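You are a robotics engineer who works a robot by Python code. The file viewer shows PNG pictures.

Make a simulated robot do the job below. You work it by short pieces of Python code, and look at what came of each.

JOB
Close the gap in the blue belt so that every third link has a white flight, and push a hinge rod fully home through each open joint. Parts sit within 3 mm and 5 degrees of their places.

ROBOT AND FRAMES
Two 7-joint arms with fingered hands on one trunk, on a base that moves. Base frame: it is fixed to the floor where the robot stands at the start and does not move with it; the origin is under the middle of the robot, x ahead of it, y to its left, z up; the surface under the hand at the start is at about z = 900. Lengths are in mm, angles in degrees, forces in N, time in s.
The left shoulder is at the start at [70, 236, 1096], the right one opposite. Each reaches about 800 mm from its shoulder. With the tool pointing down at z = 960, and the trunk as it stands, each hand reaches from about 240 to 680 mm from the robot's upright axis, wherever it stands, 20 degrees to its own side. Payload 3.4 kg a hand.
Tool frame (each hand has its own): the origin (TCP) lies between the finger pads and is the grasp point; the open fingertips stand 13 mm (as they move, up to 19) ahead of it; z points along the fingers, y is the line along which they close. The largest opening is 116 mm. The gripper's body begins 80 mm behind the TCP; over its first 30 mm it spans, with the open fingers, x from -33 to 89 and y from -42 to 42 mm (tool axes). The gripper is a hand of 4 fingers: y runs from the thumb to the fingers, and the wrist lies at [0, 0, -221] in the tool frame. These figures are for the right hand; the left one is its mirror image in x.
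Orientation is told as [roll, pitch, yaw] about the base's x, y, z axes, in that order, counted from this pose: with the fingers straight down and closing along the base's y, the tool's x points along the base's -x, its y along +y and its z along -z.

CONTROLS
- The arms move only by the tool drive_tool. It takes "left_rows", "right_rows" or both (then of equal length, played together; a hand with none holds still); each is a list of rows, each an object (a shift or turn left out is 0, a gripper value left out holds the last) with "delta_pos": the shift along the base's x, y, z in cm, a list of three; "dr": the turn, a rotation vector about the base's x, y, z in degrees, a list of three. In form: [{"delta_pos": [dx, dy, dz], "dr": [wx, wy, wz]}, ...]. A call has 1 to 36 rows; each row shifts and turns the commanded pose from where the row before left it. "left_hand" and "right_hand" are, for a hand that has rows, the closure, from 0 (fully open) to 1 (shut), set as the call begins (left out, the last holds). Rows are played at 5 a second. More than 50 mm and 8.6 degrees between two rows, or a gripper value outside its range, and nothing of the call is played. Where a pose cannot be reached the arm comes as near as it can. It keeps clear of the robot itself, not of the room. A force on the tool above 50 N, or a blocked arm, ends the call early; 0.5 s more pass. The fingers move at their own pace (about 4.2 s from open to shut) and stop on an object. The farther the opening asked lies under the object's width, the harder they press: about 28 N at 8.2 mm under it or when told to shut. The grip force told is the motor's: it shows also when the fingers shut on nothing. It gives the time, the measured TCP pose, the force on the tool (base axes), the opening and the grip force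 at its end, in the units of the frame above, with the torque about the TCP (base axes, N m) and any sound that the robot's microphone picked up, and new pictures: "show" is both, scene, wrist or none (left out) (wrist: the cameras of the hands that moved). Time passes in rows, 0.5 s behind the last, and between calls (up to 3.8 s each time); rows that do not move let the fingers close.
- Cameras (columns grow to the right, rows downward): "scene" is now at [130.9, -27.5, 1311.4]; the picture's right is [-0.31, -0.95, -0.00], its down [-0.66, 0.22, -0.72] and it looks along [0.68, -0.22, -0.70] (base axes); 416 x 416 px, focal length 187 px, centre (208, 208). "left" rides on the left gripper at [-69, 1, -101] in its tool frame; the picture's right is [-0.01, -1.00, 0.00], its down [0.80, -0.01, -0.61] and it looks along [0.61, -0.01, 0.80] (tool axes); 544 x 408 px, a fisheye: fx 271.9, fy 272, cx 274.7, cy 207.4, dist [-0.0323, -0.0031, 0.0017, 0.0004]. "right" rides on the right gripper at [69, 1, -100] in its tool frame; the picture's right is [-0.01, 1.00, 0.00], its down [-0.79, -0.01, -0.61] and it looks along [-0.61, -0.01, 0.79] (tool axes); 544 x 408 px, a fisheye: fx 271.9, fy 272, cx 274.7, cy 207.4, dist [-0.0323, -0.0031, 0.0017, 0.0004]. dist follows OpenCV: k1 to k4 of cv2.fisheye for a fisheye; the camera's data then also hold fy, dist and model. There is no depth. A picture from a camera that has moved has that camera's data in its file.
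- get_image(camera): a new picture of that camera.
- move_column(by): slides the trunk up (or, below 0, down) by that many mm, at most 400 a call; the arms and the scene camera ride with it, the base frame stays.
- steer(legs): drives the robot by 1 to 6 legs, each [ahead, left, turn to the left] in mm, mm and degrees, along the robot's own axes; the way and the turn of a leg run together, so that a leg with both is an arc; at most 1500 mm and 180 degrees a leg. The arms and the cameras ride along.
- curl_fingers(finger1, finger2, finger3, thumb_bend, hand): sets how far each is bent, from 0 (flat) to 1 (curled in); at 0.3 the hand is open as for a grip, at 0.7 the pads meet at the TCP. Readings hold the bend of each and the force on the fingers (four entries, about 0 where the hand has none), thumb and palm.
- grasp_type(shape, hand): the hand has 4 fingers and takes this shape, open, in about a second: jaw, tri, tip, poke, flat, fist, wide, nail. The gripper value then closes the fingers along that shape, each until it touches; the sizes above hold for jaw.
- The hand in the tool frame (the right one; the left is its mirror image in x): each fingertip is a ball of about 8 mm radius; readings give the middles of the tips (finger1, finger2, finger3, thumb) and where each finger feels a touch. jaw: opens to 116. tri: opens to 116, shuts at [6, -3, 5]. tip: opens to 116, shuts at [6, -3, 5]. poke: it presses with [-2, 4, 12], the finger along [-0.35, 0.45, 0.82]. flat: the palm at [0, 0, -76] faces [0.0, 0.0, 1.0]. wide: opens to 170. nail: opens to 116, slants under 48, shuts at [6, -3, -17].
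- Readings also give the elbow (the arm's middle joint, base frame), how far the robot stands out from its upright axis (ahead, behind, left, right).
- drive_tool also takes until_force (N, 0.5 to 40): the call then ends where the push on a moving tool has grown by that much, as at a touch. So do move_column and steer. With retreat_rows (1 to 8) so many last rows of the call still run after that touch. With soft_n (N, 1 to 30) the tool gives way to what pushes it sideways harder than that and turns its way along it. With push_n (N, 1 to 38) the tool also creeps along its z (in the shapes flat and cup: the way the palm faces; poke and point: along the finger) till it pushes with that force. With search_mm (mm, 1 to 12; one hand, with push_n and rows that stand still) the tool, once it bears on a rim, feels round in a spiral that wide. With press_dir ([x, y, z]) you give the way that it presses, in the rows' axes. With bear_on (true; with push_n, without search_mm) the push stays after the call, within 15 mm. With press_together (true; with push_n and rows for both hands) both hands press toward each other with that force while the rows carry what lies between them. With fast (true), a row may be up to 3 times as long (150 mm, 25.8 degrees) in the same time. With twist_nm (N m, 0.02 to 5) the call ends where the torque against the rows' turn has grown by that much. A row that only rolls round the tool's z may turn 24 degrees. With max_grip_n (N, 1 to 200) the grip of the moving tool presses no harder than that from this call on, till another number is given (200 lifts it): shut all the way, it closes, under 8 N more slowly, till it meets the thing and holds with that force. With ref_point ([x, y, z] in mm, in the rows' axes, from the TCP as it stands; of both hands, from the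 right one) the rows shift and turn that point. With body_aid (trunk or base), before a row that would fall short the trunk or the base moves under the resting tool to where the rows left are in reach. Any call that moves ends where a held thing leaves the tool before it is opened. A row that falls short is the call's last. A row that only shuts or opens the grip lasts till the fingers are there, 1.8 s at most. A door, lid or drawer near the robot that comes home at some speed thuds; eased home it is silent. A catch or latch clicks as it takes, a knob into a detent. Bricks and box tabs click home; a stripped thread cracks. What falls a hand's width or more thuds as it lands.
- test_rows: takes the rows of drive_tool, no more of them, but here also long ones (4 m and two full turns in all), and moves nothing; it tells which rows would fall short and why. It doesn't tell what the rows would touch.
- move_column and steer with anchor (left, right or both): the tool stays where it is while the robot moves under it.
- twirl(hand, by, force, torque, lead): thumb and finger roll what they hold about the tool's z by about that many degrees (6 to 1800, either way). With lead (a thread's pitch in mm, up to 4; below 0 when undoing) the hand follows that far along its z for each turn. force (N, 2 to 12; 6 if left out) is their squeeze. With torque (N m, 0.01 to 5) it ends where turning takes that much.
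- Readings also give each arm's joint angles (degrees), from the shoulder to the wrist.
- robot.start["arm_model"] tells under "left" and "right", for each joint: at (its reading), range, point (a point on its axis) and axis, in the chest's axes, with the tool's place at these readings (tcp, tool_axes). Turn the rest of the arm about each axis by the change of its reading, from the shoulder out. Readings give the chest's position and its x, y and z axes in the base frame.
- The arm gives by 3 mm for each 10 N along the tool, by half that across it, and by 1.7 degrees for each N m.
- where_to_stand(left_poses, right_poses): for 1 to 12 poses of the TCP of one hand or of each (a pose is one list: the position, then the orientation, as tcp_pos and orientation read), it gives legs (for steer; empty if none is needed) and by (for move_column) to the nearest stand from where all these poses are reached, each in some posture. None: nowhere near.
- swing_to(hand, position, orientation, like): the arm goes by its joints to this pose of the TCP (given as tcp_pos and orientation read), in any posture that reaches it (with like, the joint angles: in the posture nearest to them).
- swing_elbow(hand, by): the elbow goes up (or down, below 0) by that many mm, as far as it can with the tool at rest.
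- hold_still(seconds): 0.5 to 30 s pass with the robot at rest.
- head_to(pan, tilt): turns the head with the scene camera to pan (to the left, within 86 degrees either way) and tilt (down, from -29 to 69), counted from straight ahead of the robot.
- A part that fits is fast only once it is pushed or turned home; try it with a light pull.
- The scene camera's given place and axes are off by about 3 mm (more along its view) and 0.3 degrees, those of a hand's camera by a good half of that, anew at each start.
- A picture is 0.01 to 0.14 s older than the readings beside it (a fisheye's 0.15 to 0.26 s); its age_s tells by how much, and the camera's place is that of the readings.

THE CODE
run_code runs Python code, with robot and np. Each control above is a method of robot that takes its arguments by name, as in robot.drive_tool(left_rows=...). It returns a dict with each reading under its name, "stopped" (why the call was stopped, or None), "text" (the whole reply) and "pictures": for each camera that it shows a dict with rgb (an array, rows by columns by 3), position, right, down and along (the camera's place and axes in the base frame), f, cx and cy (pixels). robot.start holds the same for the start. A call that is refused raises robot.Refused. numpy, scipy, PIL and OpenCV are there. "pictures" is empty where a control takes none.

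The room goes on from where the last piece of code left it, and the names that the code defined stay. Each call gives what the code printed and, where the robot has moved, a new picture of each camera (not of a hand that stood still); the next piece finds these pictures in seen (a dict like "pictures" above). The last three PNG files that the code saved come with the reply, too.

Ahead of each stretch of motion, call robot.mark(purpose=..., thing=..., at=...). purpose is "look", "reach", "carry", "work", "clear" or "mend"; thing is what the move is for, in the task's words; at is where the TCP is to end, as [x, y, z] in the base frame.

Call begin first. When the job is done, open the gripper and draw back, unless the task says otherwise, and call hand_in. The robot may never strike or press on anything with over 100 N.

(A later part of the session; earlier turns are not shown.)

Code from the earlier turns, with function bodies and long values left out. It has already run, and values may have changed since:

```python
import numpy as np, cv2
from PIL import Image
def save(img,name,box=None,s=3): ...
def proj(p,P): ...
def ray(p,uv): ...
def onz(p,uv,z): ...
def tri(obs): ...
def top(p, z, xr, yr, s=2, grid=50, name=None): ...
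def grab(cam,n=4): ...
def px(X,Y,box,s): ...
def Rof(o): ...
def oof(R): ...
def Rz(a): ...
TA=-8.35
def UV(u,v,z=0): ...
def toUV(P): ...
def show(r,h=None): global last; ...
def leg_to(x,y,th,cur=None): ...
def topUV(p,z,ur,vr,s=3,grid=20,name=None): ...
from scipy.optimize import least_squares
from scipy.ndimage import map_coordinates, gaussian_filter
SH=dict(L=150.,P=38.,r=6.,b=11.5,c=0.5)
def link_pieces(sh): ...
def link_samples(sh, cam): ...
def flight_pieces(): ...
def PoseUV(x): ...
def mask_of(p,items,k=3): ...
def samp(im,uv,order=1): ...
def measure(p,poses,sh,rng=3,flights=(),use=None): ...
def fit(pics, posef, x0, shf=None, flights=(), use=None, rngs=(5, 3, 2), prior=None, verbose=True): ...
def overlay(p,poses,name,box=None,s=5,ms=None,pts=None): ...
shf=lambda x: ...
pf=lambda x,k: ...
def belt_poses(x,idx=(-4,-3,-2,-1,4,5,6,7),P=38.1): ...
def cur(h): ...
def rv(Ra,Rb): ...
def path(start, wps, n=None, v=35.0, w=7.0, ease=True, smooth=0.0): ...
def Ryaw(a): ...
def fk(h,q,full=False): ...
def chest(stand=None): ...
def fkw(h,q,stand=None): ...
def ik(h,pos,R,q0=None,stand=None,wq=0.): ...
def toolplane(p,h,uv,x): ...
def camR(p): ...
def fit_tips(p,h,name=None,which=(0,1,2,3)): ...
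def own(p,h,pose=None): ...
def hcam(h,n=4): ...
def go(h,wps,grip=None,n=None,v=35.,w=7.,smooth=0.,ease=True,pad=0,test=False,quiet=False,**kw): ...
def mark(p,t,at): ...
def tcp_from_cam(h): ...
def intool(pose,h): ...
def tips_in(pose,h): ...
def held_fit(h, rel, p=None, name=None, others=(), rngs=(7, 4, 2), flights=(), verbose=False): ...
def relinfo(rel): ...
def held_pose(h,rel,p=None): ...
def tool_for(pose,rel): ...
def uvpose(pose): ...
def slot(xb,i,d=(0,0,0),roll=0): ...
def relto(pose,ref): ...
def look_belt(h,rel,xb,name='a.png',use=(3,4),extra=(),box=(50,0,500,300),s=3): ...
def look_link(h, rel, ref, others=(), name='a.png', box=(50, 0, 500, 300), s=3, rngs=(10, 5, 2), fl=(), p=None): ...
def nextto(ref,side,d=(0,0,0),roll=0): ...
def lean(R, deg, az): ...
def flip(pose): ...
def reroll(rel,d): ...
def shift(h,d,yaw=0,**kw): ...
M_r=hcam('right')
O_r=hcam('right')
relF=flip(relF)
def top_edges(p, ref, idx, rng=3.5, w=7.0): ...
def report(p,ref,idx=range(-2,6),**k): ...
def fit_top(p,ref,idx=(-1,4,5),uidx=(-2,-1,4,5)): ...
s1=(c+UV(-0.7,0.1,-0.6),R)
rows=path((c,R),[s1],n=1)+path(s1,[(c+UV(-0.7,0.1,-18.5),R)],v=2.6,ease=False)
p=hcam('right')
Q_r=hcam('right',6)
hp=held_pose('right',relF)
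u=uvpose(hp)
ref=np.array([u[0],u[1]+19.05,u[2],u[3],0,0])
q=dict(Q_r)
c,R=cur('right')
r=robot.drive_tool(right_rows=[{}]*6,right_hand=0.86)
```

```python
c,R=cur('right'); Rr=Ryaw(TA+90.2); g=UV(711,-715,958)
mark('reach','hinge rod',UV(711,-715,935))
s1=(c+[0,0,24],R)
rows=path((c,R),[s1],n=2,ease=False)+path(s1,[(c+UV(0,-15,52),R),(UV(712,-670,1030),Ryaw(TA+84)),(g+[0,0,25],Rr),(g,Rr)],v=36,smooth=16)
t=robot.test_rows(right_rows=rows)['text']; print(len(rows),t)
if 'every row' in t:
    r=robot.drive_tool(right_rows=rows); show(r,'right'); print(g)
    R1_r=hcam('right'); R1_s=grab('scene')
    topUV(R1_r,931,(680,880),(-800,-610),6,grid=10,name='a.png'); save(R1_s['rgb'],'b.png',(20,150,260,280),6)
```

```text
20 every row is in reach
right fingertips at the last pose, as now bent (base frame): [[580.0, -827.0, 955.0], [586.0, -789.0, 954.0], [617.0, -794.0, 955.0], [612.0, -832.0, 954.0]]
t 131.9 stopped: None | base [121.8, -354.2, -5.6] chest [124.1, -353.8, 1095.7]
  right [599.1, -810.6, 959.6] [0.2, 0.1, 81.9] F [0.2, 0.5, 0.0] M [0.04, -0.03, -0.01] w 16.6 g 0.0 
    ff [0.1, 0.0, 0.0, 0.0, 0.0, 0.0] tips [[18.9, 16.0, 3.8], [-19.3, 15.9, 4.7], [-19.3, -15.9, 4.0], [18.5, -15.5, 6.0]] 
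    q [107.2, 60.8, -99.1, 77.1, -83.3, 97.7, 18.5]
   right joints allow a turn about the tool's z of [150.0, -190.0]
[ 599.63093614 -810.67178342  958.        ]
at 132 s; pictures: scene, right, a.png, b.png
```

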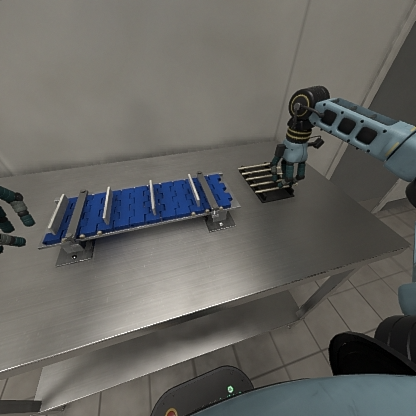

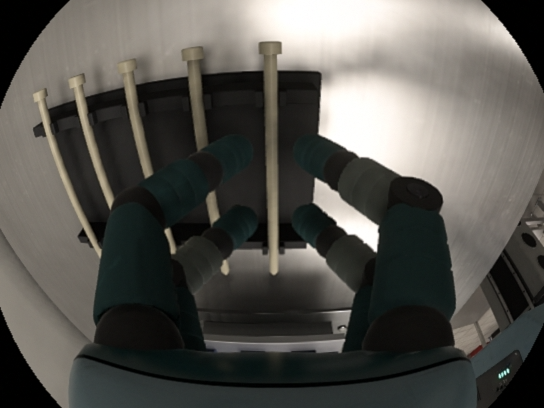

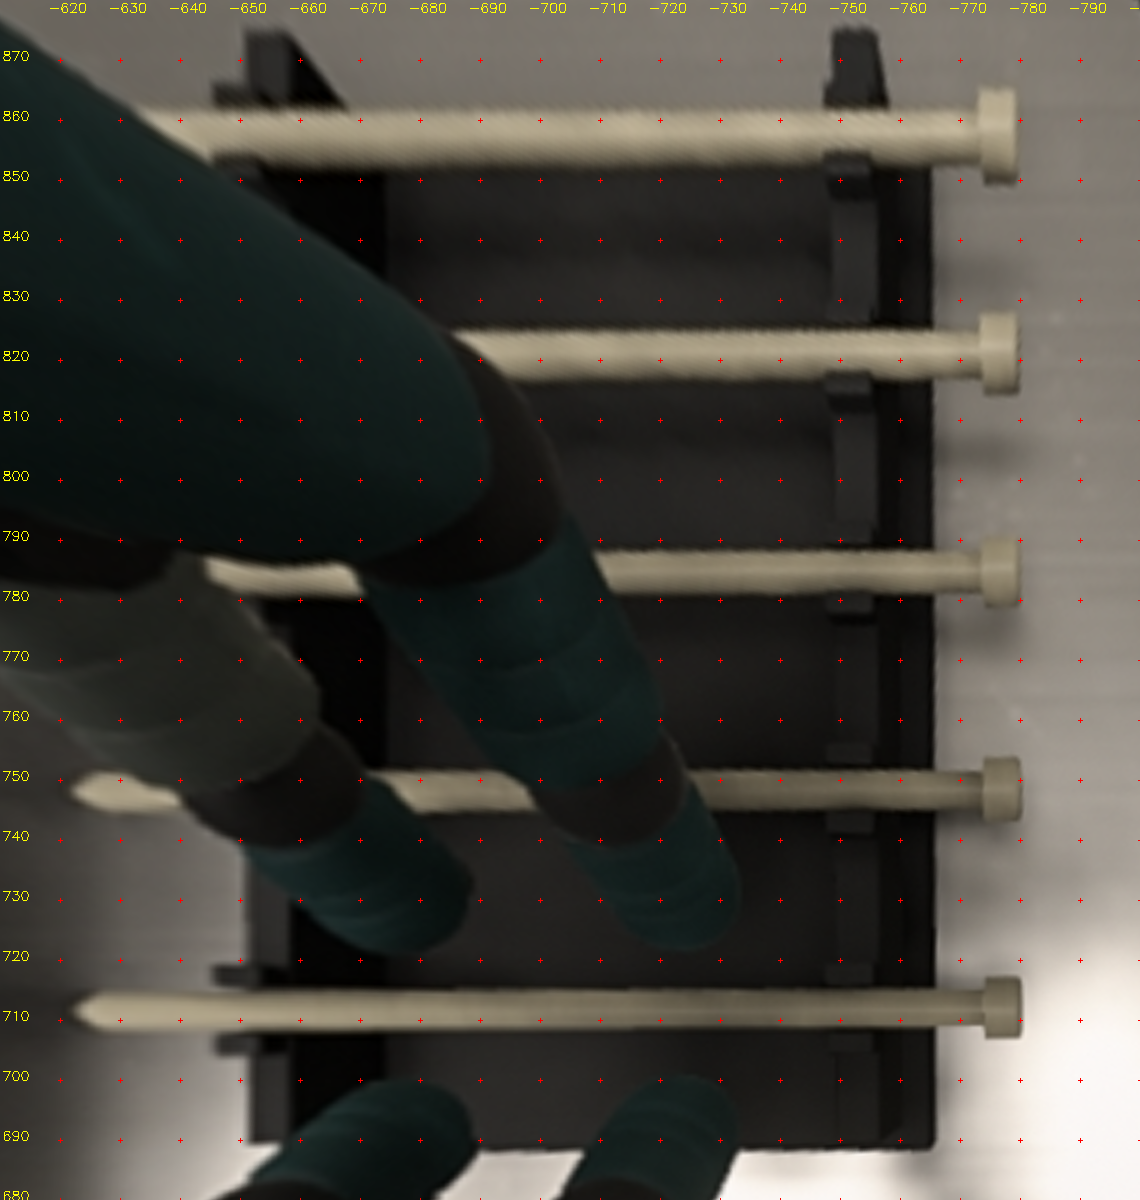

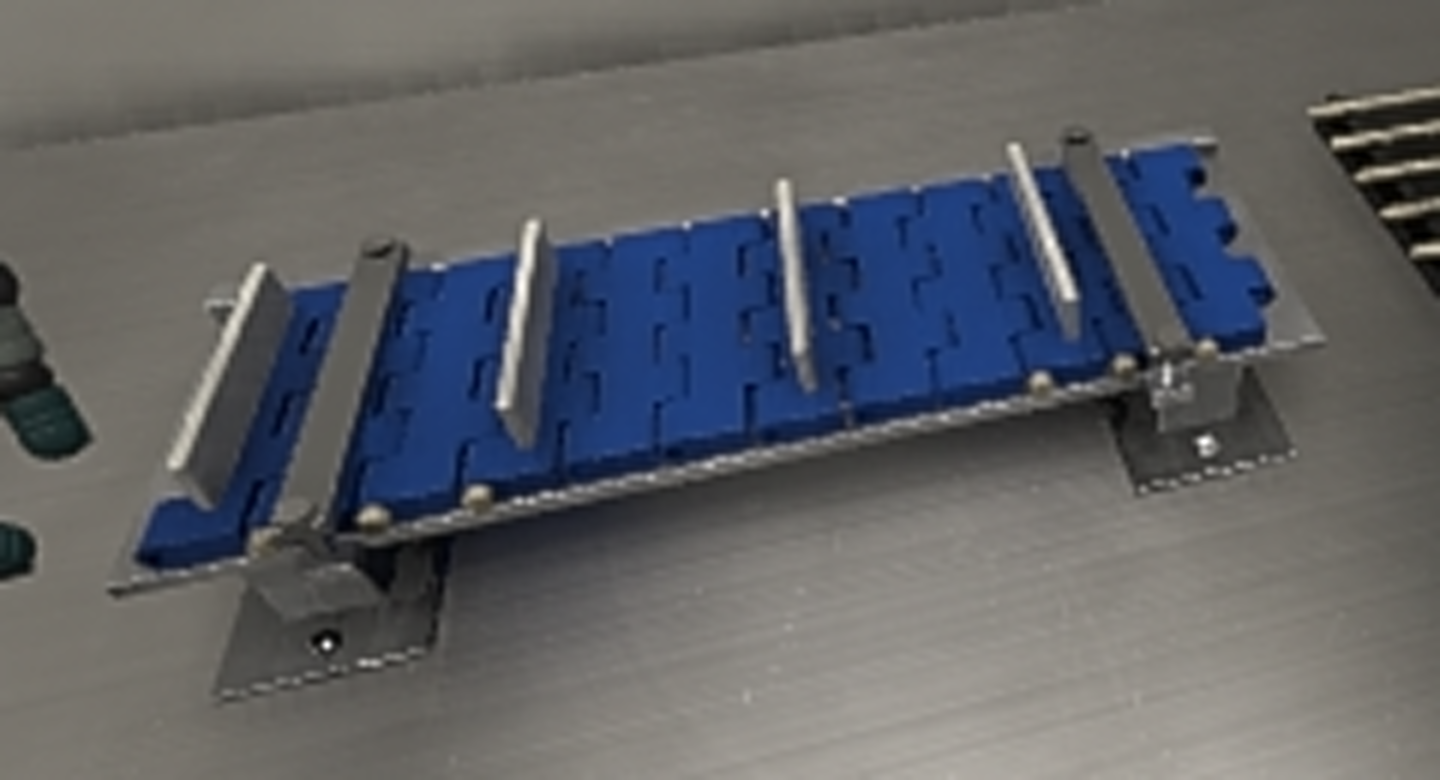

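```python
RL=156.
def beige(im):
    im=im.astype(float); return (im[...,0]+im[...,1])/2
def rod_meas(p,H,d,rng=5,ss=None,ends=True):
    # H: outer end of the head, d: unit axis toward the tip. returns centre-line points, head shoulder/end and tip
    im=p['rgb'].astype(float); Y=(im[...,0]+im[...,1])/2; C=Y-im[...,2]; F=Y+4*C; out=[]
    for s in (np.arange(12,146,4.) if ss is None else ss):
        a=proj(p,H+s*d); t=proj(p,H+(s+1)*d)-a; t/=np.linalg.norm(t); n=np.array([-t[1],t[0]])
        v=H+s*d-p['position']; e=np.cross(d,v); e/=np.linalg.norm(e); hw=abs((proj(p,H+s*d+3*e)-a)@n)
        if not(3<a[0]<im.shape[1]-4 and 3<a[1]<im.shape[0]-4): continue
        os_=np.arange(-rng,rng+.01,.1); f=lambda o:np.mean([samp(F,a+k*t+o[:,None]*n) for k in (-.7,0,.7)],0)
        g1=f(os_-hw+.8)-f(os_-hw-.8); g2=f(os_+hw-.8)-f(os_+hw+.8); sc=np.sqrt(np.clip(g1,0,None)*np.clip(g2,0,None)); j=np.argmax(sc)
        q=a+os_[j]*n
        if sc[j]>12 and 0<j<len(os_)-1 and samp(C,q[None])[0]>.09*samp(Y,q[None])[0] and samp(im[...,0],q[None])[0]>.98*samp(im[...,1],q[None])[0]: out.append(('c',s,q,n))
    if ends:
        for nm,s0,sg in (('h',0.,1),('t',RL,-1)):
            cs=[o for o in out if o[0]=='c' and abs(o[1]-s0)<35]
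            if len(cs)<2: continue
            off=np.median([(o[2]-proj(p,H+o[1]*d))@o[3] for o in cs])*cs[0][3]
            a=proj(p,H+s0*d)+off; t=proj(p,H+(s0+1)*d)+off-a; t/=np.linalg.norm(t); os_=np.arange(-rng-2,rng+2.01,.1)
            g=sg*(samp(F,a+(os_+.7)[:,None]*t,3)-samp(F,a+(os_-.7)[:,None]*t,3)); j=np.argmax(g)
            if g[j]>8: out.append((nm,s0,a+os_[j]*t,t))
    return out
def rod_res(p,H,d,m):
    o=[]
    for k,s,q,n in m:
        X=H+s*d
        if k=='h':
            v=X-p['position']; e=v-(v@d)*d; e/=np.linalg.norm(e); X=X+5*e*np.sign(v@d)
        o.append((proj(p,X)-q)@n*(3 if k!='c' else 1))
    return np.array(o)
def rod_draw(p,H,d,m,name,box=None,s=5):
    if box is None:
        uv=proj(p,np.array([H,H+RL*d])); box=(int(max(uv[:,0].min()-45,0)),int(max(uv[:,1].min()-15,0)),int(uv[:,0].max()+45),int(uv[:,1].max()+25)); s=int(max(2,min(1400/(box[2]-box[0]),1100/(box[3]-box[1]),10)))
    overlay(p,[],name,box,s,ms=[(0,0,a[2]) for a in m],pts=[H,H+RL*d])
def dirUV(yaw,pitch): 
    y,q=np.radians([yaw,pitch]); return UV(np.cos(y)*np.cos(q),np.sin(y)*np.cos(q),np.sin(q))
def rod_fit(pics,x0,prior=(20,20,20,10,.05),rngs=(9,4,2),ends=None):
    x=np.array(x0,float)
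    for rng in rngs:
        ms=[rod_meas(p,UV(*x[:3]),dirUV(*x[3:]),rng,ends=True if ends is None else ends[i]) for i,p in enumerate(pics)]
        f=lambda y:np.concatenate([rod_res(p,UV(*y[:3]),dirUV(*y[3:]),m) for p,m in zip(pics,ms)]+[(y-np.array(x0))/np.array(prior)*.3])
        s=least_squares(f,x,loss='soft_l1',f_scale=.4); x=s.x
    print('rod',x.round(2),[''.join(a[0] for a in m) for m in ms],'rms %.2f'%s.fun.std()); rod_fit.ms=ms
    return x
def rod_tool(x,h='right'):
    c,R=cur(h); return R.T@(UV(*x[:3])-c),R.T@dirUV(*x[3:])
def rod_say(rel):
    H,d=rel; print('  in tool: head',H.round(1),'at TCP',(H-d*H[0]/d[0]).round(1),'tip',(H+RL*d).round(1))
xr=rod_fit([R1_r],[712,-780,932,90,0]); rel=rod_tool(xr); rod_say(rel)
m=rel[0]-rel[1]*rel[0][0]/rel[1][0]; c,R=cur('right')
if abs(m[2]-27)<2.5:
    go('right',[(c+R@np.array([0,m[1],m[2]-4.4]),Ryaw(TA+xr[3]))],v=8,until_force=3)
    p=hcam('right'); xr=rod_fit([p],xr); rel0=rod_tool(xr); rod_say(rel0); rod_draw(p,UV(*xr[:3]),dirUV(*xr[3:]),rod_fit.ms[0],'a.png')
```

```text
rod [ 712.27 -779.16  931.13   90.32   -0.  ] ['ccccccccccccccccccccccccccccccccccht'] rms 0.30
  in tool: head [64.1 -1.6 28.6] at TCP [ 0.  -1.5 28.5] tip [-91.9  -1.4  28.3]
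t 133.6 stopped: None | base [121.8, -354.2, -5.6] chest [124.1, -353.9, 1095.7]
  right [601.0, -810.9, 935.5] [0.2, 0.1, 81.9] F [-0.5, -0.8, 0.1] M [-0.02, -0.03, 0.0] w 16.6 g 0.0 
    ff [0.1, 0.0, 0.0, 0.1, 0.0, 0.1] tips [[18.9, 16.0, 3.8], [-19.3, 15.9, 4.7], [-19.3, -15.9, 4.0], [18.5, -15.5, 6.0]] 
    q [104.6, 61.2, -99.6, 77.7, -84.0, 94.7, 18.5]
   right joints allow a turn about the tool's z of [150.0, -190.0]
rod [ 712.32 -779.2   930.3    90.22   -0.  ] ['ccccccccccccccccccccccccccccccccccht'] rms 0.16
  in tool: head [64.2  0.3  5.3] at TCP [0.  0.3 5.2] tip [-91.8   0.2   5. ]
at 134 s; pictures: scene, right, a.png
```

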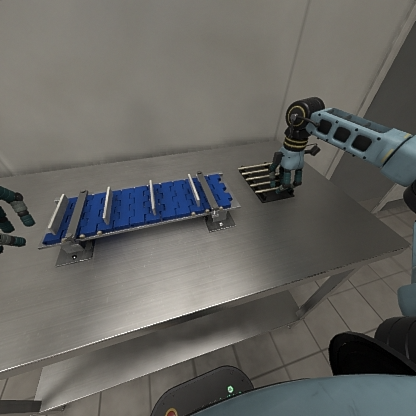

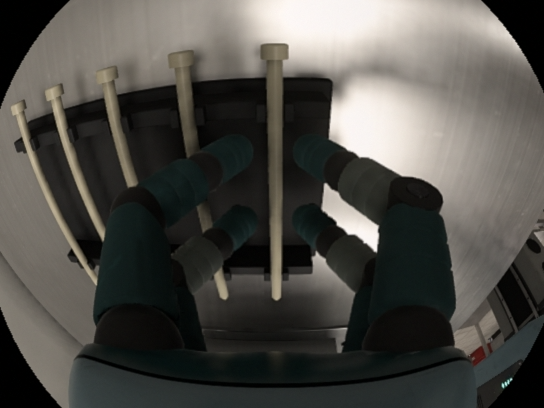

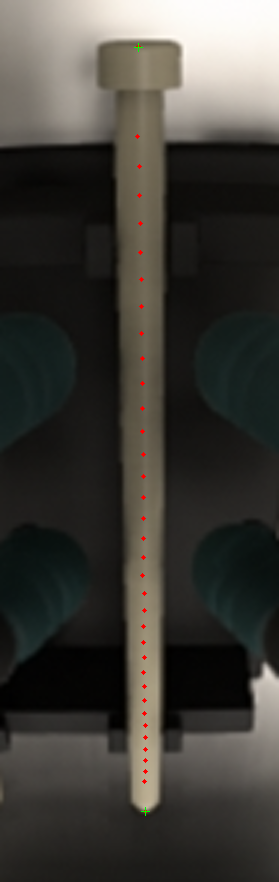

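```python
pre_r=p; pre_s=grab('scene',6)
r=robot.drive_tool(right_rows=[{}]*5,right_hand=1.0,max_grip_n=15); show(r,'right')
p=hcam('right'); xr2=rod_fit([p],xr); rel1=rod_tool(xr2); rod_say(rel1); rod_draw(p,UV(*xr2[:3]),dirUV(*xr2[3:]),rod_fit.ms[0],'a.png')
```

```text
t 136.0 stopped: None | base [121.8, -354.2, -5.6] chest [122.4, -353.3, 1094.6]
  right [600.1, -810.8, 939.9] [0.0, 0.0, 81.9] F [-3.0, -0.1, 9.7] M [-0.03, 0.04, 0.07] w 1.0 g 4.9 
    ff [0.0, 7.3, 0.0, 0.0, 6.6, 0.0] tips [[18.5, 5.5, 2.6], [-18.5, 5.0, 3.3], [-19.4, -5.1, 2.8], [19.2, -3.9, 3.8]] 
    q [104.9, 61.0, -99.4, 77.3, -83.8, 95.0, 18.2]
   left_mean force [-0.04, -0.05, 0.06]
   right_mean force [-1.02, -0.15, 4.69]
   right_touch [None, [-19.2, 1.6, 7.0], None, [19.4, 0.5, 6.1]]
   right joints allow a turn about the tool's z of [150.0, -190.0]
rod [ 711.6  -779.85  931.36   89.68   -0.  ] ['cccccccccccccccccccccccht'] rms 0.22
  in tool: head [64.8  0.2  8.5] at TCP [ 0.  -0.5  8.5] tip [-91.2  -1.4   8.5]
at 136 s; pictures: scene, right, a.png
```

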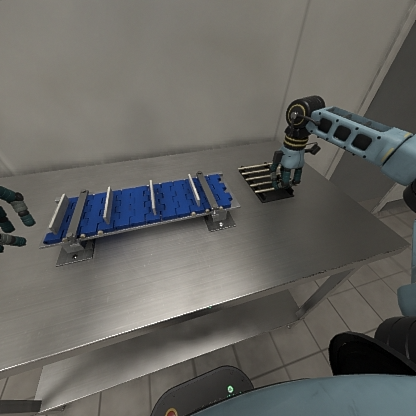

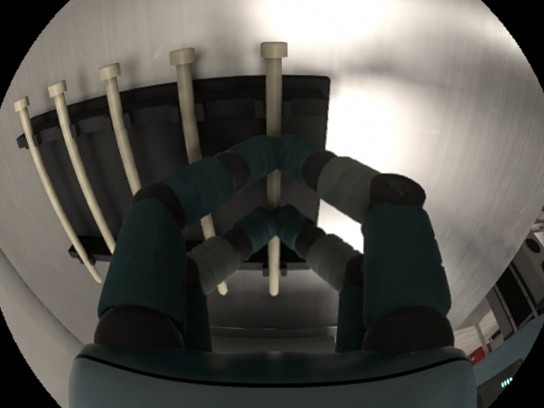

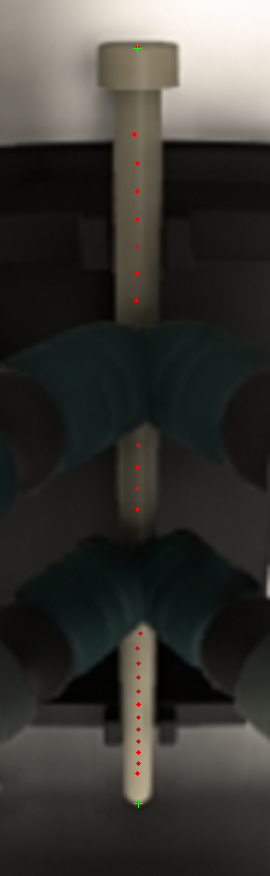

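```python
mark('mend','hinge rod',UV(712,-715,932.5))
r=robot.drive_tool(right_rows=[{}]*4+[{'delta_pos':[0,0,-0.14]}]*2,right_hand=0.87); show(r,'right')
p=hcam('right'); xr=rod_fit([p],xr); rel0=rod_tool(xr); rod_say(rel0); rod_draw(p,UV(*xr[:3]),dirUV(*xr[3:]),rod_fit.ms[0],'a.png')
```

```text
t 139.5 stopped: None | base [121.8, -354.2, -5.6] chest [123.1, -355.4, 1095.5]
  right [599.4, -810.3, 932.6] [0.1, 0.1, 81.8] F [0.1, -0.1, 0.1] M [-0.01, 0.02, 0.02] w 16.4 g 0.0 
    ff [0.0, 0.0, 0.1, 0.0, 0.0, 0.0] tips [[18.6, 16.5, 5.0], [-18.9, 15.7, 4.1], [-19.5, -15.3, 5.7], [18.3, -16.2, 4.3]] 
    q [104.2, 61.4, -99.4, 78.2, -84.1, 94.4, 18.8]
   right joints allow a turn about the tool's z of [150.0, -190.0]
rod [ 711.05 -779.48  931.32   89.84   -0.  ] ['ccccccccccccccccccccccccccccccccccht'] rms 0.18
  in tool: head [64.8 -0.2  1.4] at TCP [ 0.  -0.5  1.3] tip [-91.2  -1.    1.1]
at 140 s; pictures: scene, right, a.png
```

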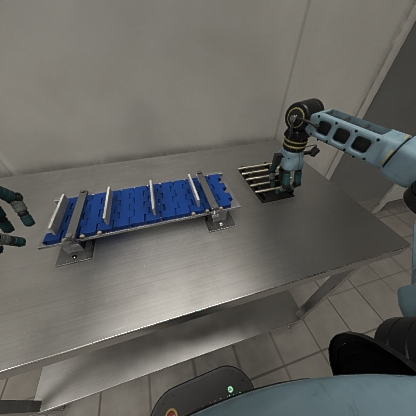

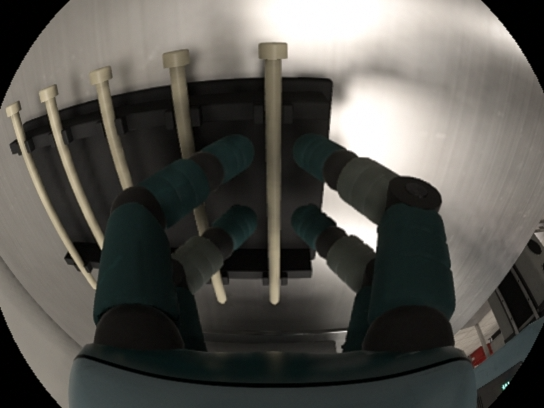

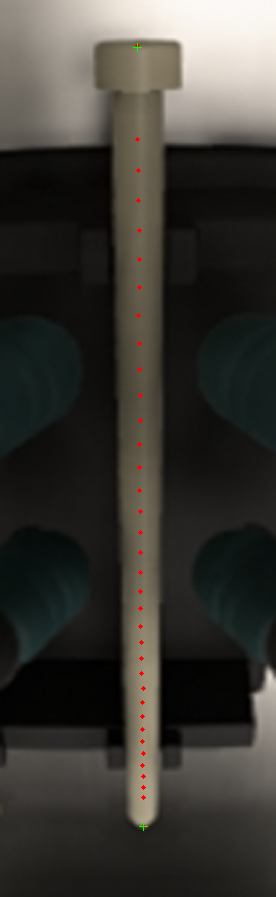

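```python
pre_r=p; pre_s=grab('scene',6)
r=robot.drive_tool(right_rows=[{}]*5,right_hand=1.0,max_grip_n=6); show(r,'right')
p=hcam('right'); xr2=rod_fit([p],xr); rel1=rod_tool(xr2); rod_say(rel1); rod_draw(p,UV(*xr2[:3]),dirUV(*xr2[3:]),rod_fit.ms[0],'a.png')
```

```text
t 141.5 stopped: None | base [121.8, -354.2, -5.6] chest [123.2, -355.5, 1095.5]
  right [599.6, -810.5, 932.1] [0.1, 0.1, 81.8] F [0.0, 0.2, 0.1] M [-0.01, -0.04, -0.03] w 1.9 g 6.1 
    ff [6.2, 4.4, 4.9, 0.1, 6.0, 0.0] tips [[19.6, 8.8, 4.8], [-19.5, 8.8, 3.7], [-19.0, -7.6, 4.2], [19.4, -8.0, 4.1]] 
    q [104.2, 61.4, -99.5, 78.1, -84.1, 94.3, 18.8]
   left_mean force [-0.24, 0.06, 0.11]
   right_mean force [0.05, -0.01, 0.19]
   right_touch [[18.7, 2.9, 3.1], [-18.7, 2.6, 3.4], [-19.0, -1.9, 3.2], [18.8, -1.6, 3.4]]
   right joints allow a turn about the tool's z of [150.0, -190.0]
rod [ 710.97 -779.57  932.12   90.2     0.  ] ['ccccccccccccccccccccccccccccccccccht'] rms 0.18
  in tool: head [64.7  0.1  0.1] at TCP [ 0.   0.2 -0. ] tip [-91.3   0.3  -0.2]
at 142 s; pictures: scene, right, a.png
```

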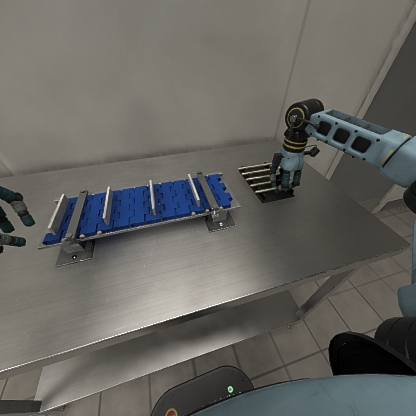

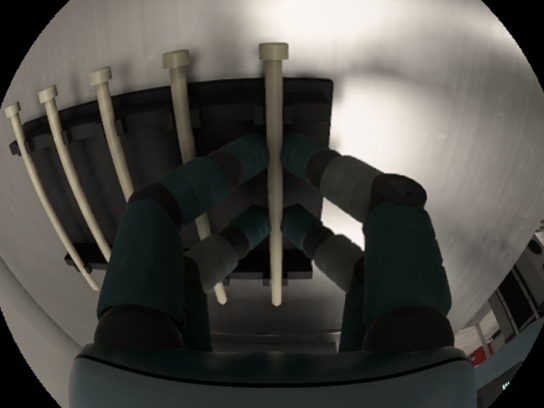

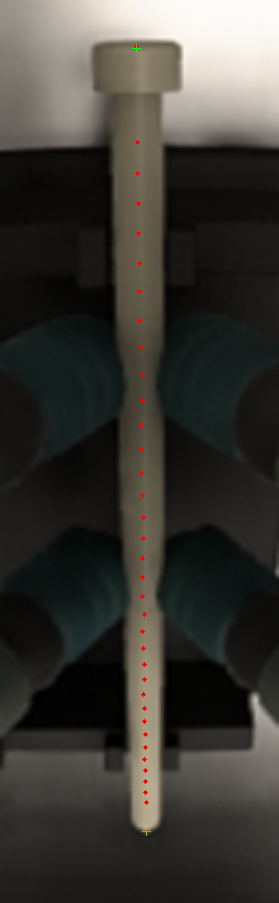

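```python
JV=[-215.9,-253.7,-292.5,-332.2,-369.8]
def go2(rows,left_hand=None,**kw):
    if left_hand is not None: kw.update(left_rows=[{}]*len(rows),left_hand=left_hand)
    r=robot.drive_tool(right_rows=rows,**kw); show(r,'right'); return r
def carry_rows(j,gap=12,z=961.5):
    c,R=cur('right'); Rj=Ryaw(TA+0.2); g=UV(644.5-93.5-gap,JV[j],z); s1=(c+[0,0,14],R); u=toUV(c)[0]
    rows=path((c,R),[s1],n=2,ease=False)+path(s1,[(UV(u-12,-712,992),R),(UV(590,-560,1012),Ryaw(TA+52)),(g+UV(-10,-25,14),Ryaw(TA+3)),(g,Rj)],v=34,smooth=16)
    return rows,g
rows,g=carry_rows(0)
t=robot.test_rows(right_rows=rows+path((g,Ryaw(0)),[(g+UV(75,0,0),Ryaw(0))],n=2))['text']; print(len(rows),t)
if 'every row' in t:
    mark('carry','hinge rod',g)
    go2(rows,left_hand=0.0); print(g)
    pr=hcam('right'); pl=hcam('left',6); ps=grab('scene')
    save(pr['rgb'],'a.png',(170,200,380,355),6); save(pl['rgb'],'b.png',(170,170,400,340),6)
```

```text
22 every row is in reach
right fingertips at the last pose, as now bent (base frame): [[559.0, -291.0, 956.0], [597.0, -297.0, 957.0], [594.0, -314.0, 957.0], [557.0, -308.0, 957.0]]
t 147.3 stopped: None | base [121.8, -354.2, -5.6] chest [124.0, -352.9, 1096.0]
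  right [500.3, -291.0, 961.2] [-0.2, 0.0, -8.4] F [-0.2, 1.1, -1.7] M [-0.01, 0.02, 0.0] w 1.9 g 5.7 
    ff [6.1, 4.7, 4.8, 0.1, 6.0, 0.1] tips [[19.6, 8.8, 4.8], [-19.5, 8.8, 3.7], [-19.0, -7.6, 4.2], [19.4, -8.0, 4.1]] 
    q [125.2, -3.7, -107.6, 87.3, -52.7, 75.2, 172.8]
   right_touch [[19.0, 2.8, 2.6], [-18.6, 3.9, 3.2], [-18.8, -2.4, 3.2], [19.0, -1.8, 3.4]]
   left joints allow a turn about the tool's z of [220.0, -140.0]
   right joints allow a turn about the tool's z of [10.0, -350.0]
[ 501.93337018 -291.88474078  961.5       ]
at 147 s; pictures: scene, right, left, a.png, b.png
```

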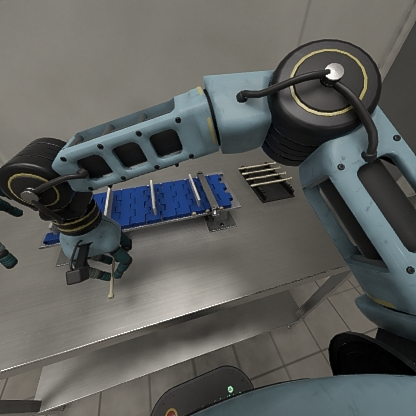

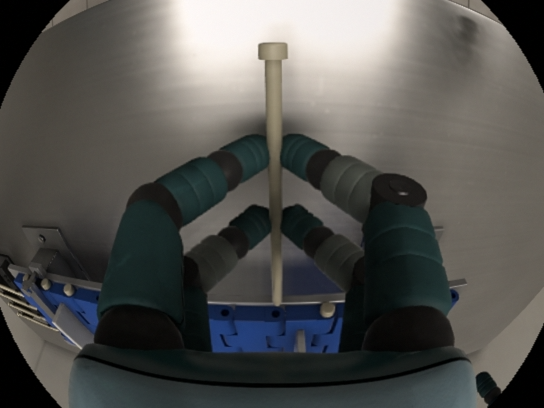

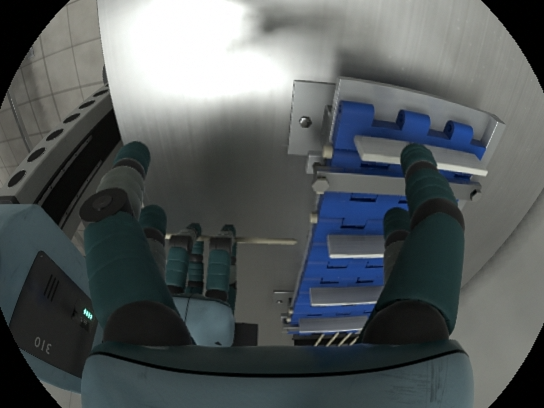

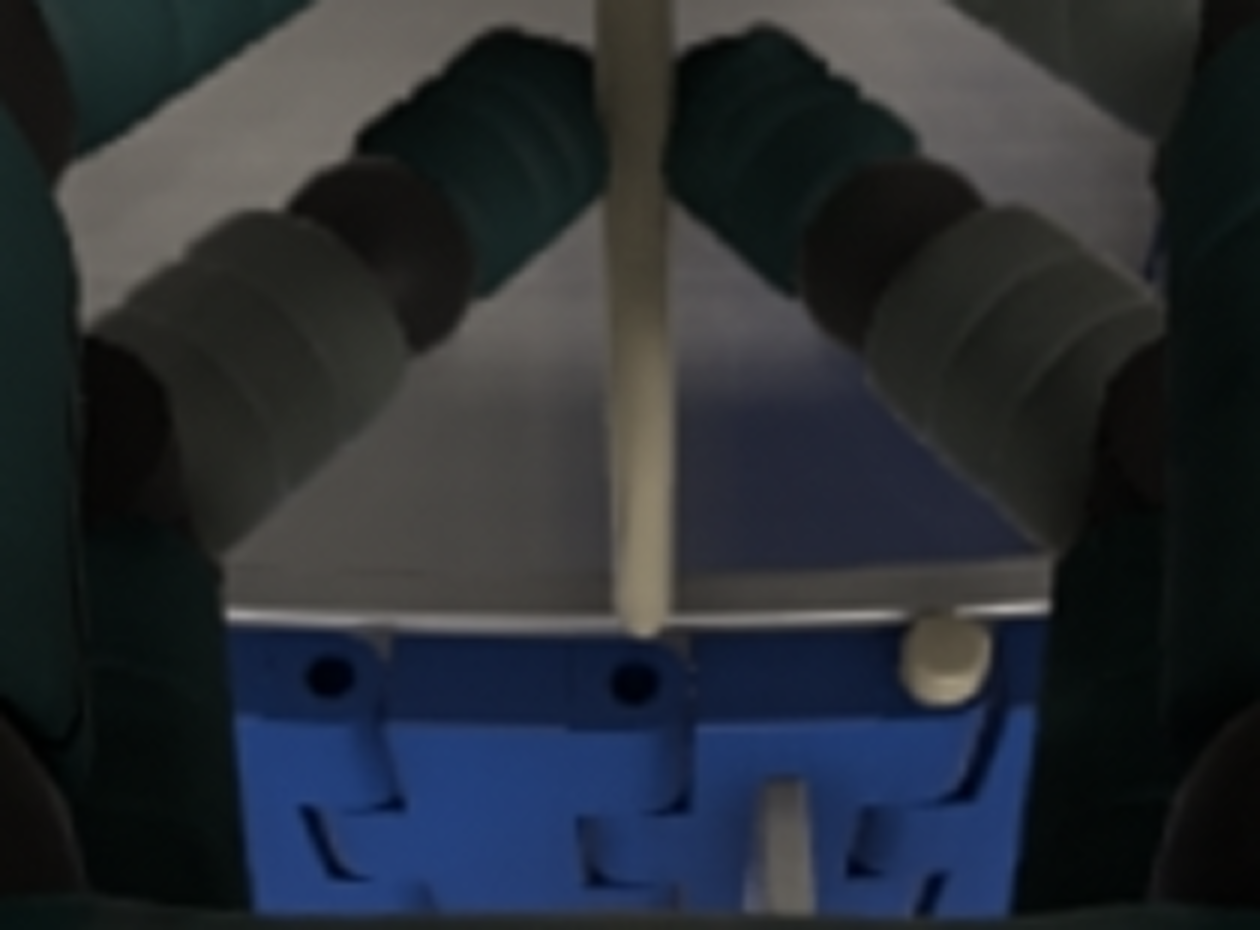

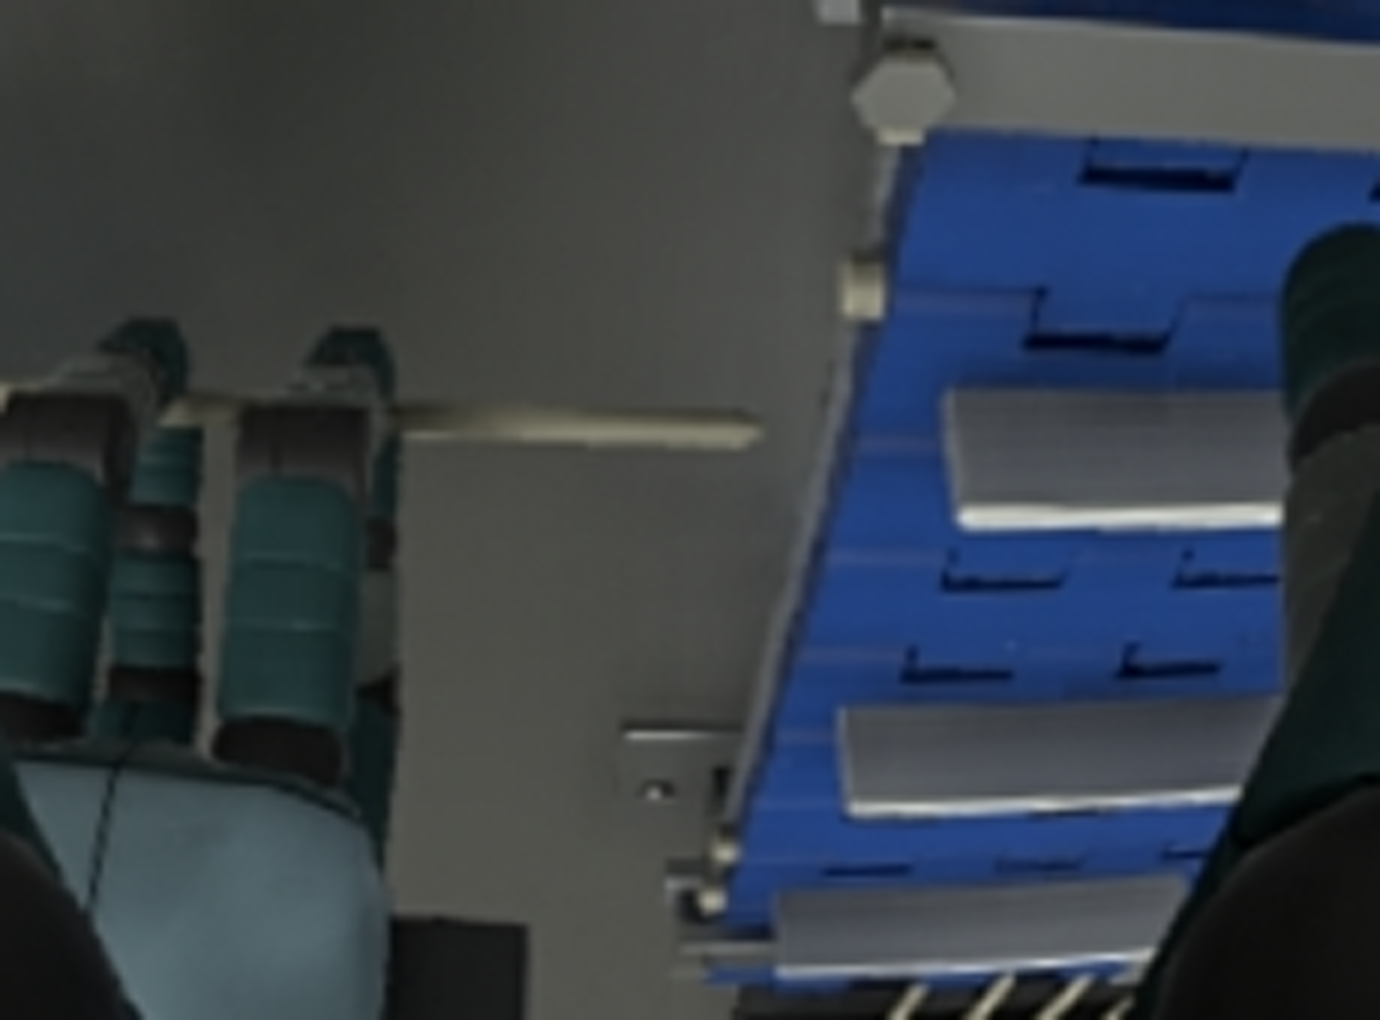

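```python
XB0=np.array([719.3,-292.7,958.2,0,0,0]); FACE=644.3
def Jv(j): return XB0[1]+(2-j)*38.1
def to_belt(p,x):
    # camera p sees the belt at x; return it moved so that the belt is at XB0
    Ra,ta=PoseUV(x); Rb,tb=PoseUV(XB0); M=Rb@Ra.T; q=dict(p)
    q.update(position=tb+M@(p['position']-ta),right=M@p['right'],down=M@p['down'],along=M@p['along']); return q
ALL=tuple(range(-4,8))
xl=fit([pl],lambda x,k:belt_poses(x,ALL),XB0,flights=(0,3,6,9),rngs=(7,4,2),prior=[5,5,5,1,.3,.3])
plb=to_belt(pl,xl)
overlay(plb,belt_poses(XB0,(-4,)),'a.png',(260,90,500,340),5,ms=fit.ms[0],pts=[UV(FACE-3,Jv(j),958.2) for j in range(-3,8)])
def blob(p,uv,rad,kind):
    im=p['rgb'].astype(float); uv=np.array(uv,float)
    F=-im[...,2] if kind=='hole' else (im[...,0]+im[...,1])/2+2*((im[...,0]+im[...,1])/2-im[...,2])
    G=gaussian_filter(F,rad*.55)-gaussian_filter(F,rad*.9)
    best=None
    g=np.arange(-rad,rad+.01,.1); X,Y=np.meshgrid(uv[0]+g,uv[1]+g); v=samp(G,np.stack([X,Y],-1),3); k=np.unravel_index(np.argmax(v),v.shape)
    return np.array([X[k],Y[k]])
for j in (-3,-1,5,6):
    a=proj(plb,UV(FACE-3,Jv(j),958.2)); print(j,a.round(1),blob(pl,a,3.5,'head').round(1))
for uv,j in [(px(634,683,(170,200),6),0),(px(329,677,(170,200),6),1)]:
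    print(j,toUV(onz(pr,uv,958.2)).round(1),Jv(j))
```

```text
fit [ 721.57 -294.62  951.      0.3     1.61   -1.08] sd [0.19 0.29 0.41 0.06 0.11 0.3 ] n [169] rms 0.55
-3 [327.7 150.4] [329.  153.9]
-1 [314.6 213.5] [314.4 217. ]
5 [292.8 303.8] [292.7 300.3]
6 [290.7 311.7] [290.1 311.4]
0 [ 644.9 -215.8  958.2] -216.5
1 [ 645.1 -253.9  958.2] -254.6
at 147 s; pictures: a.png
```

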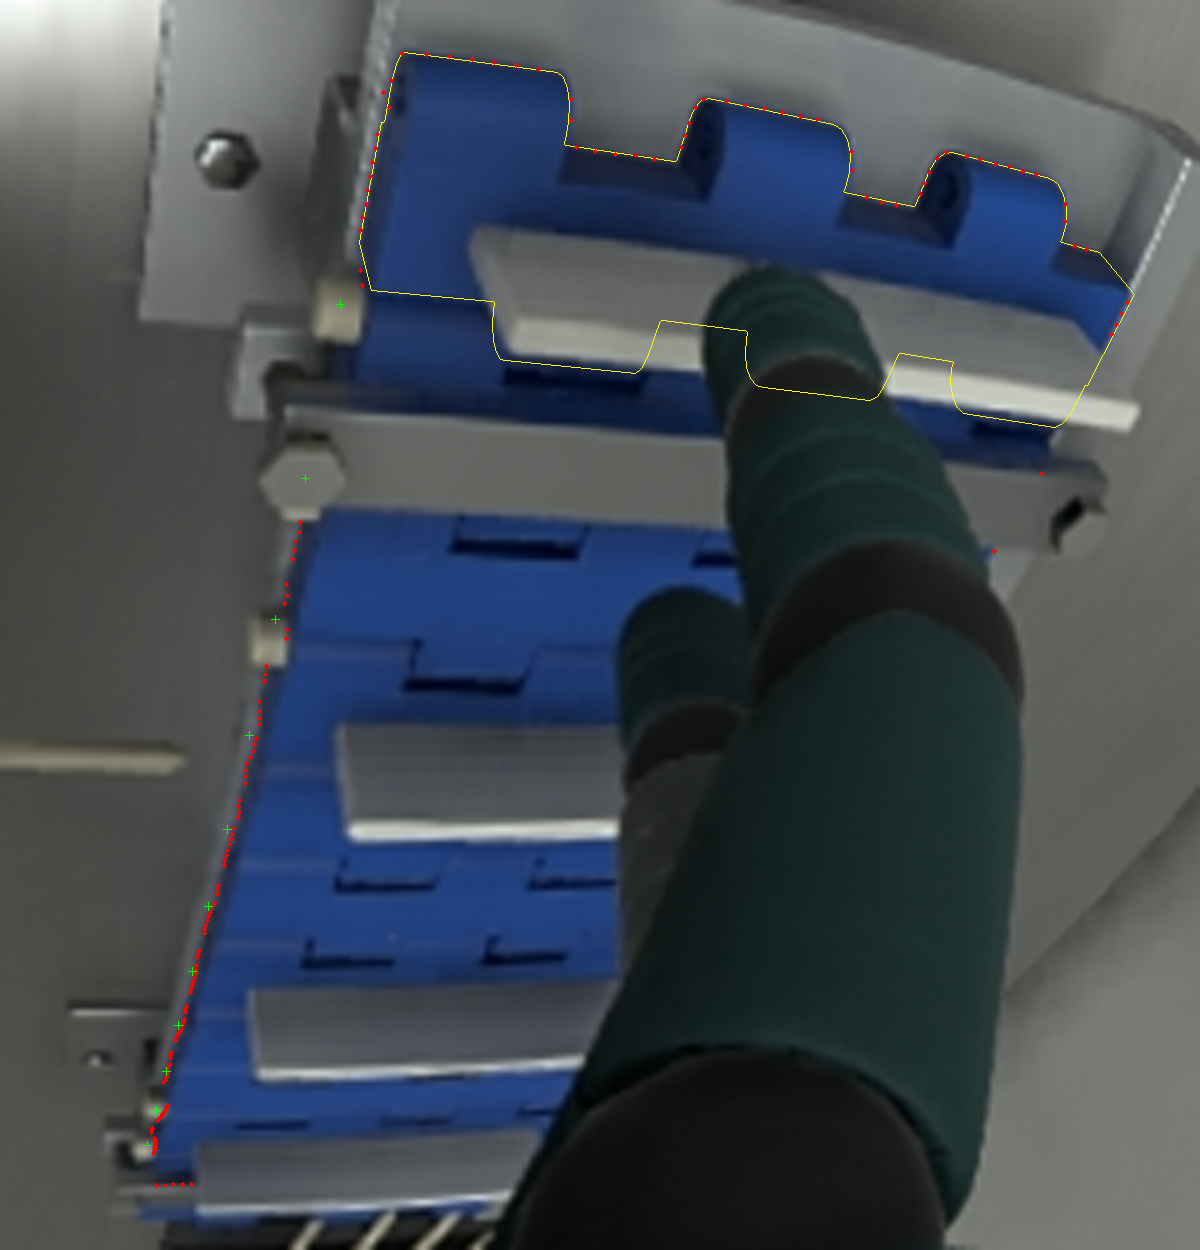

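```python
hd={-3:(338,311),-1:(268,641),5:(154,1109),6:(143,1148)}
hd={j:np.array(px(*v,(260,90),5)) for j,v in hd.items()}
m=[a for a in fit.ms[0]]
def f(x):
    R,t=PoseUV(x); o=[]
    for j,uv in hd.items(): o.append(4*(proj(pl,t+R@np.array([-78,(2-j)*38.1,0]))-uv))
    ps_=belt_poses(x,ALL)
    for j in sorted(set(a[0] for a in m)):
        Rj,tj=ps_[j]; Q,T=link_samples(SH,Rj.T@(pl['position']-tj)); mm=[a for a in m if a[0]==j]
        o.append(.7*((proj(pl,Q[[a[1] for a in mm]]@Rj.T+tj)-np.array([a[2] for a in mm]))*np.array([a[3] for a in mm])).sum(1))
    return np.concatenate(o+[(x-XB0)/np.array([5,5,5,1,.3,.3])*.3])
s=least_squares(f,XB0,loss='soft_l1',f_scale=1.5); xl=s.x; print(xl.round(2),(s.fun[:8]/4).round(2),s.fun[8:].std())
plb=to_belt(pl,xl)
def right_to_belt(pr,j,dv=None):
    a=proj(pr,UV(FACE+.5,JV[j],958.2)); uv=blob(pr,a,4.2,'hole'); X=toUV(onz(pr,uv,958.2))
    q=dict(pr); q['position']=pr['position']+UV(FACE+.5-X[0],HV[j]-X[1],0); q['hole']=uv; q['off']=q['position']-pr['position']; return q
HV=[Jv(0)+.7,Jv(1)+1.1,Jv(2)+.5,Jv(3)-.8,Jv(4)]
prb=right_to_belt(pr,0); print(prb['hole'],toUV(prb['off']))
X,e=tri([(prb,px(644,637,(170,200),6)),(plb,px(766,432,(170,170),6))]); print('tip',toUV(X).round(1),e)
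c,R=cur('right'); print('tip in tool',(R.T@(X-prb['off']-c)).round(1))
H=toUV(c+R@np.array([64.7,0,2.5])+prb['off'])
for RL in (156.,158.,160.):
    x=rod_fit([prb,plb],list(H)+[0,0],prior=(20,20,20,10,5),rngs=(5,3,2)); print(RL,'tip',toUV(UV(*x[:3])+RL*dirUV(*x[3:])).round(1))
RL=156.
overlay(plb,[],'a.png',(170,170,400,340),6,ms=[(0,0,a[2]) for a in rod_fit.ms[1]],pts=[UV(FACE-3,Jv(j),958.2) for j in range(-3,8)])
```

```text
[ 718.55 -293.86  960.06   -0.18   -0.22    0.15] [ 0.03  0.16  0.27 -0.1   0.32 -0.26  0.37  0.02] 0.9849728575509844
[275.05873806 313.72809013] [-0.60867807  0.17918323  0.        ]
tip [ 629.4 -214.3  960.4] [array([ 0.2, -0.3]), array([0.1, 0.2])]
tip in tool [-92.7   0.9   0.8]
rod [ 471.81 -214.79  959.7     0.08    0.44] ['cccccccccccccccccccccccccht', 'ccccccccccccccccccct'] rms 0.70
156.0 tip [ 627.8 -214.6  960.9]
rod [ 471.8  -214.73  960.11    0.03    0.07] ['cccccccccccccccccccccccccht', 'ccccccccccccccccccct'] rms 0.92
158.0 tip [ 629.8 -214.7  960.3]
rod [ 471.81 -214.7   960.89   -0.02   -0.61] ['cccccccccccccccccccccccccht', 'ccccccccccccccccccct'] rms 1.59
160.0 tip [ 631.8 -214.7  959.2]
at 147 s; pictures: a.png
```

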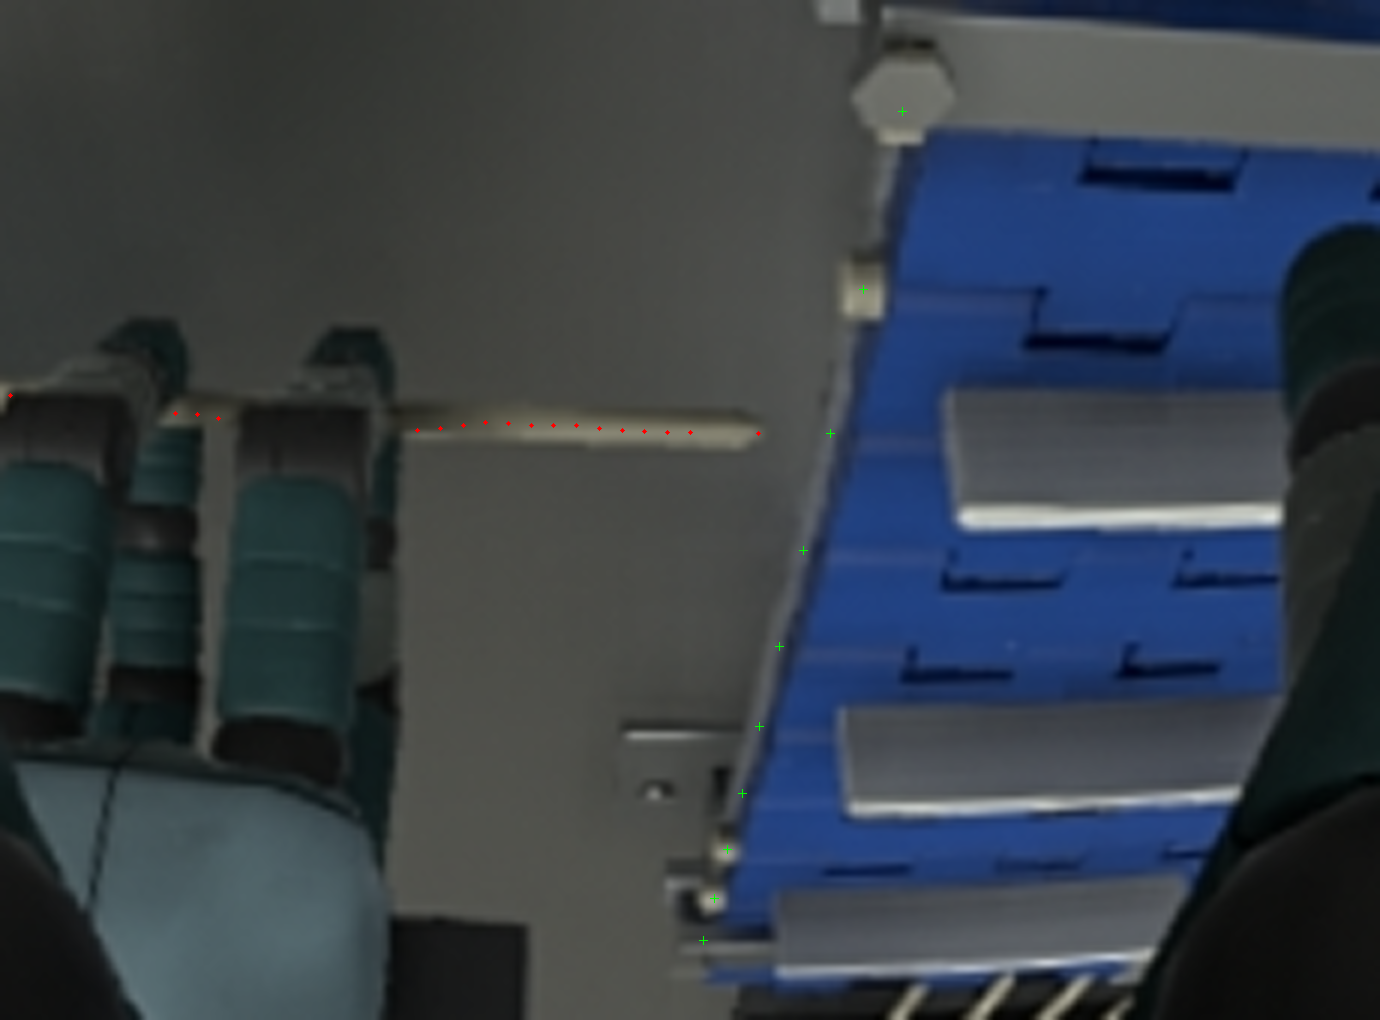

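```python
RL=157.
def aim(j,rel,name=True):
    pr=hcam('right'); q=grab('left',5); pl2=dict(plb); pl2['rgb']=q['rgb']
    # the left camera may sway a little with the trunk: take that from the picture of the fixed belt end
    a=plb['rgb'][95:215,300:500,0].astype(np.float32); b=q['rgb'][95:215,300:500,0].astype(np.float32)
    W=np.eye(2,3,dtype=np.float32); cv2.findTransformECC(a,b,W,cv2.MOTION_TRANSLATION,(3,50,1e-5)); pl2['cx']+=W[0,2]; pl2['cy']+=W[1,2]
    prb=right_to_belt(pr,j); c,R=cur('right'); H=toUV(c+R@rel[0]+prb['off']); d=toUV(R@rel[1])
    x0=list(H)+[np.degrees(np.arctan2(d[1],d[0])),np.degrees(np.arcsin(d[2]))]
    x1=rod_fit([prb],x0,rngs=(4,2)); t1=toUV(UV(*x1[:3])+RL*dirUV(*x1[3:]))-[FACE+.5,HV[j],958.2]
    x=rod_fit([prb,pl2],x1,prior=(20,20,20,10,1),rngs=(4,2)); tip=toUV(UV(*x[:3])+RL*dirUV(*x[3:]))-[FACE+.5,HV[j],958.2]
    print('  sway',W[:,2].round(2),'off',toUV(prb['off']).round(1),'| tip-hole: right only',t1.round(1),'both',tip.round(1),'yaw,pitch',x[3:].round(2))
    overlay(prb,[],'t1.png',(205,240,345,350),5,ms=[(0,0,a[2]) for a in rod_fit.ms[0]]+[(0,0,prb['hole'])])
    u=proj(pl2,UV(FACE,HV[j],958.2)).astype(int)
    overlay(pl2,[],'t2.png',(u[0]-95,u[1]-55,u[0]+45,u[1]+55),5,ms=[(0,0,a[2]) for a in rod_fit.ms[1]],pts=[UV(FACE+.5,HV[j],958.2)])
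    Image.fromarray(np.concatenate([np.array(Image.open('t1.png')),np.array(Image.open('t2.png'))],1)).save('a.png')
    import os; os.remove('t1.png'); os.remove('t2.png')
    return tip,x[3:],t1
rel1=(np.array([64.7,0.1,0.7]),rel1[1])
shift('right',(12.4,-1.4,-2.1),0.0,v=5,until_force=3)
tip,ang,t1=aim(0,rel1)
```

```text
t 148.7 stopped: None | base [121.8, -354.2, -5.6] chest [124.1, -352.8, 1096.0]
  right [514.3, -295.7, 959.8] [-0.2, 0.0, -8.4] F [-0.2, 0.1, -0.1] M [-0.03, -0.02, -0.02] w 1.9 g 5.8 
    ff [5.5, 4.9, 5.0, 0.0, 5.4, 0.1] tips [[19.6, 8.8, 4.8], [-19.5, 8.8, 3.7], [-19.0, -7.6, 4.2], [19.4, -8.0, 4.1]] 
    q [124.1, -3.8, -108.3, 85.0, -53.1, 75.8, 170.8]
   right_touch [[19.0, 3.1, 2.7], [-19.2, 2.5, 3.0], [-18.4, -2.1, 3.1], [18.8, -2.3, 4.0]]
   right joints allow a turn about the tool's z of [10.0, -350.0]
rod [ 482.02 -216.16  959.44   -0.18    0.1 ] ['cccccccccccccccccccccccccccht'] rms 0.49
rod [ 482.15 -216.18  957.94   -0.15    0.58] ['ccccccccccccccccccccccccccccht', 'cccccccccccccccccccht'] rms 1.64
  sway [ 0.33 -0.63] off [-4.9  1.2  0. ] | tip-hole: right only [-5.8 -0.9  1.5] both [-5.7 -0.8  1.3] yaw,pitch [-0.15  0.58]
at 149 s; pictures: scene, right, a.png
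```

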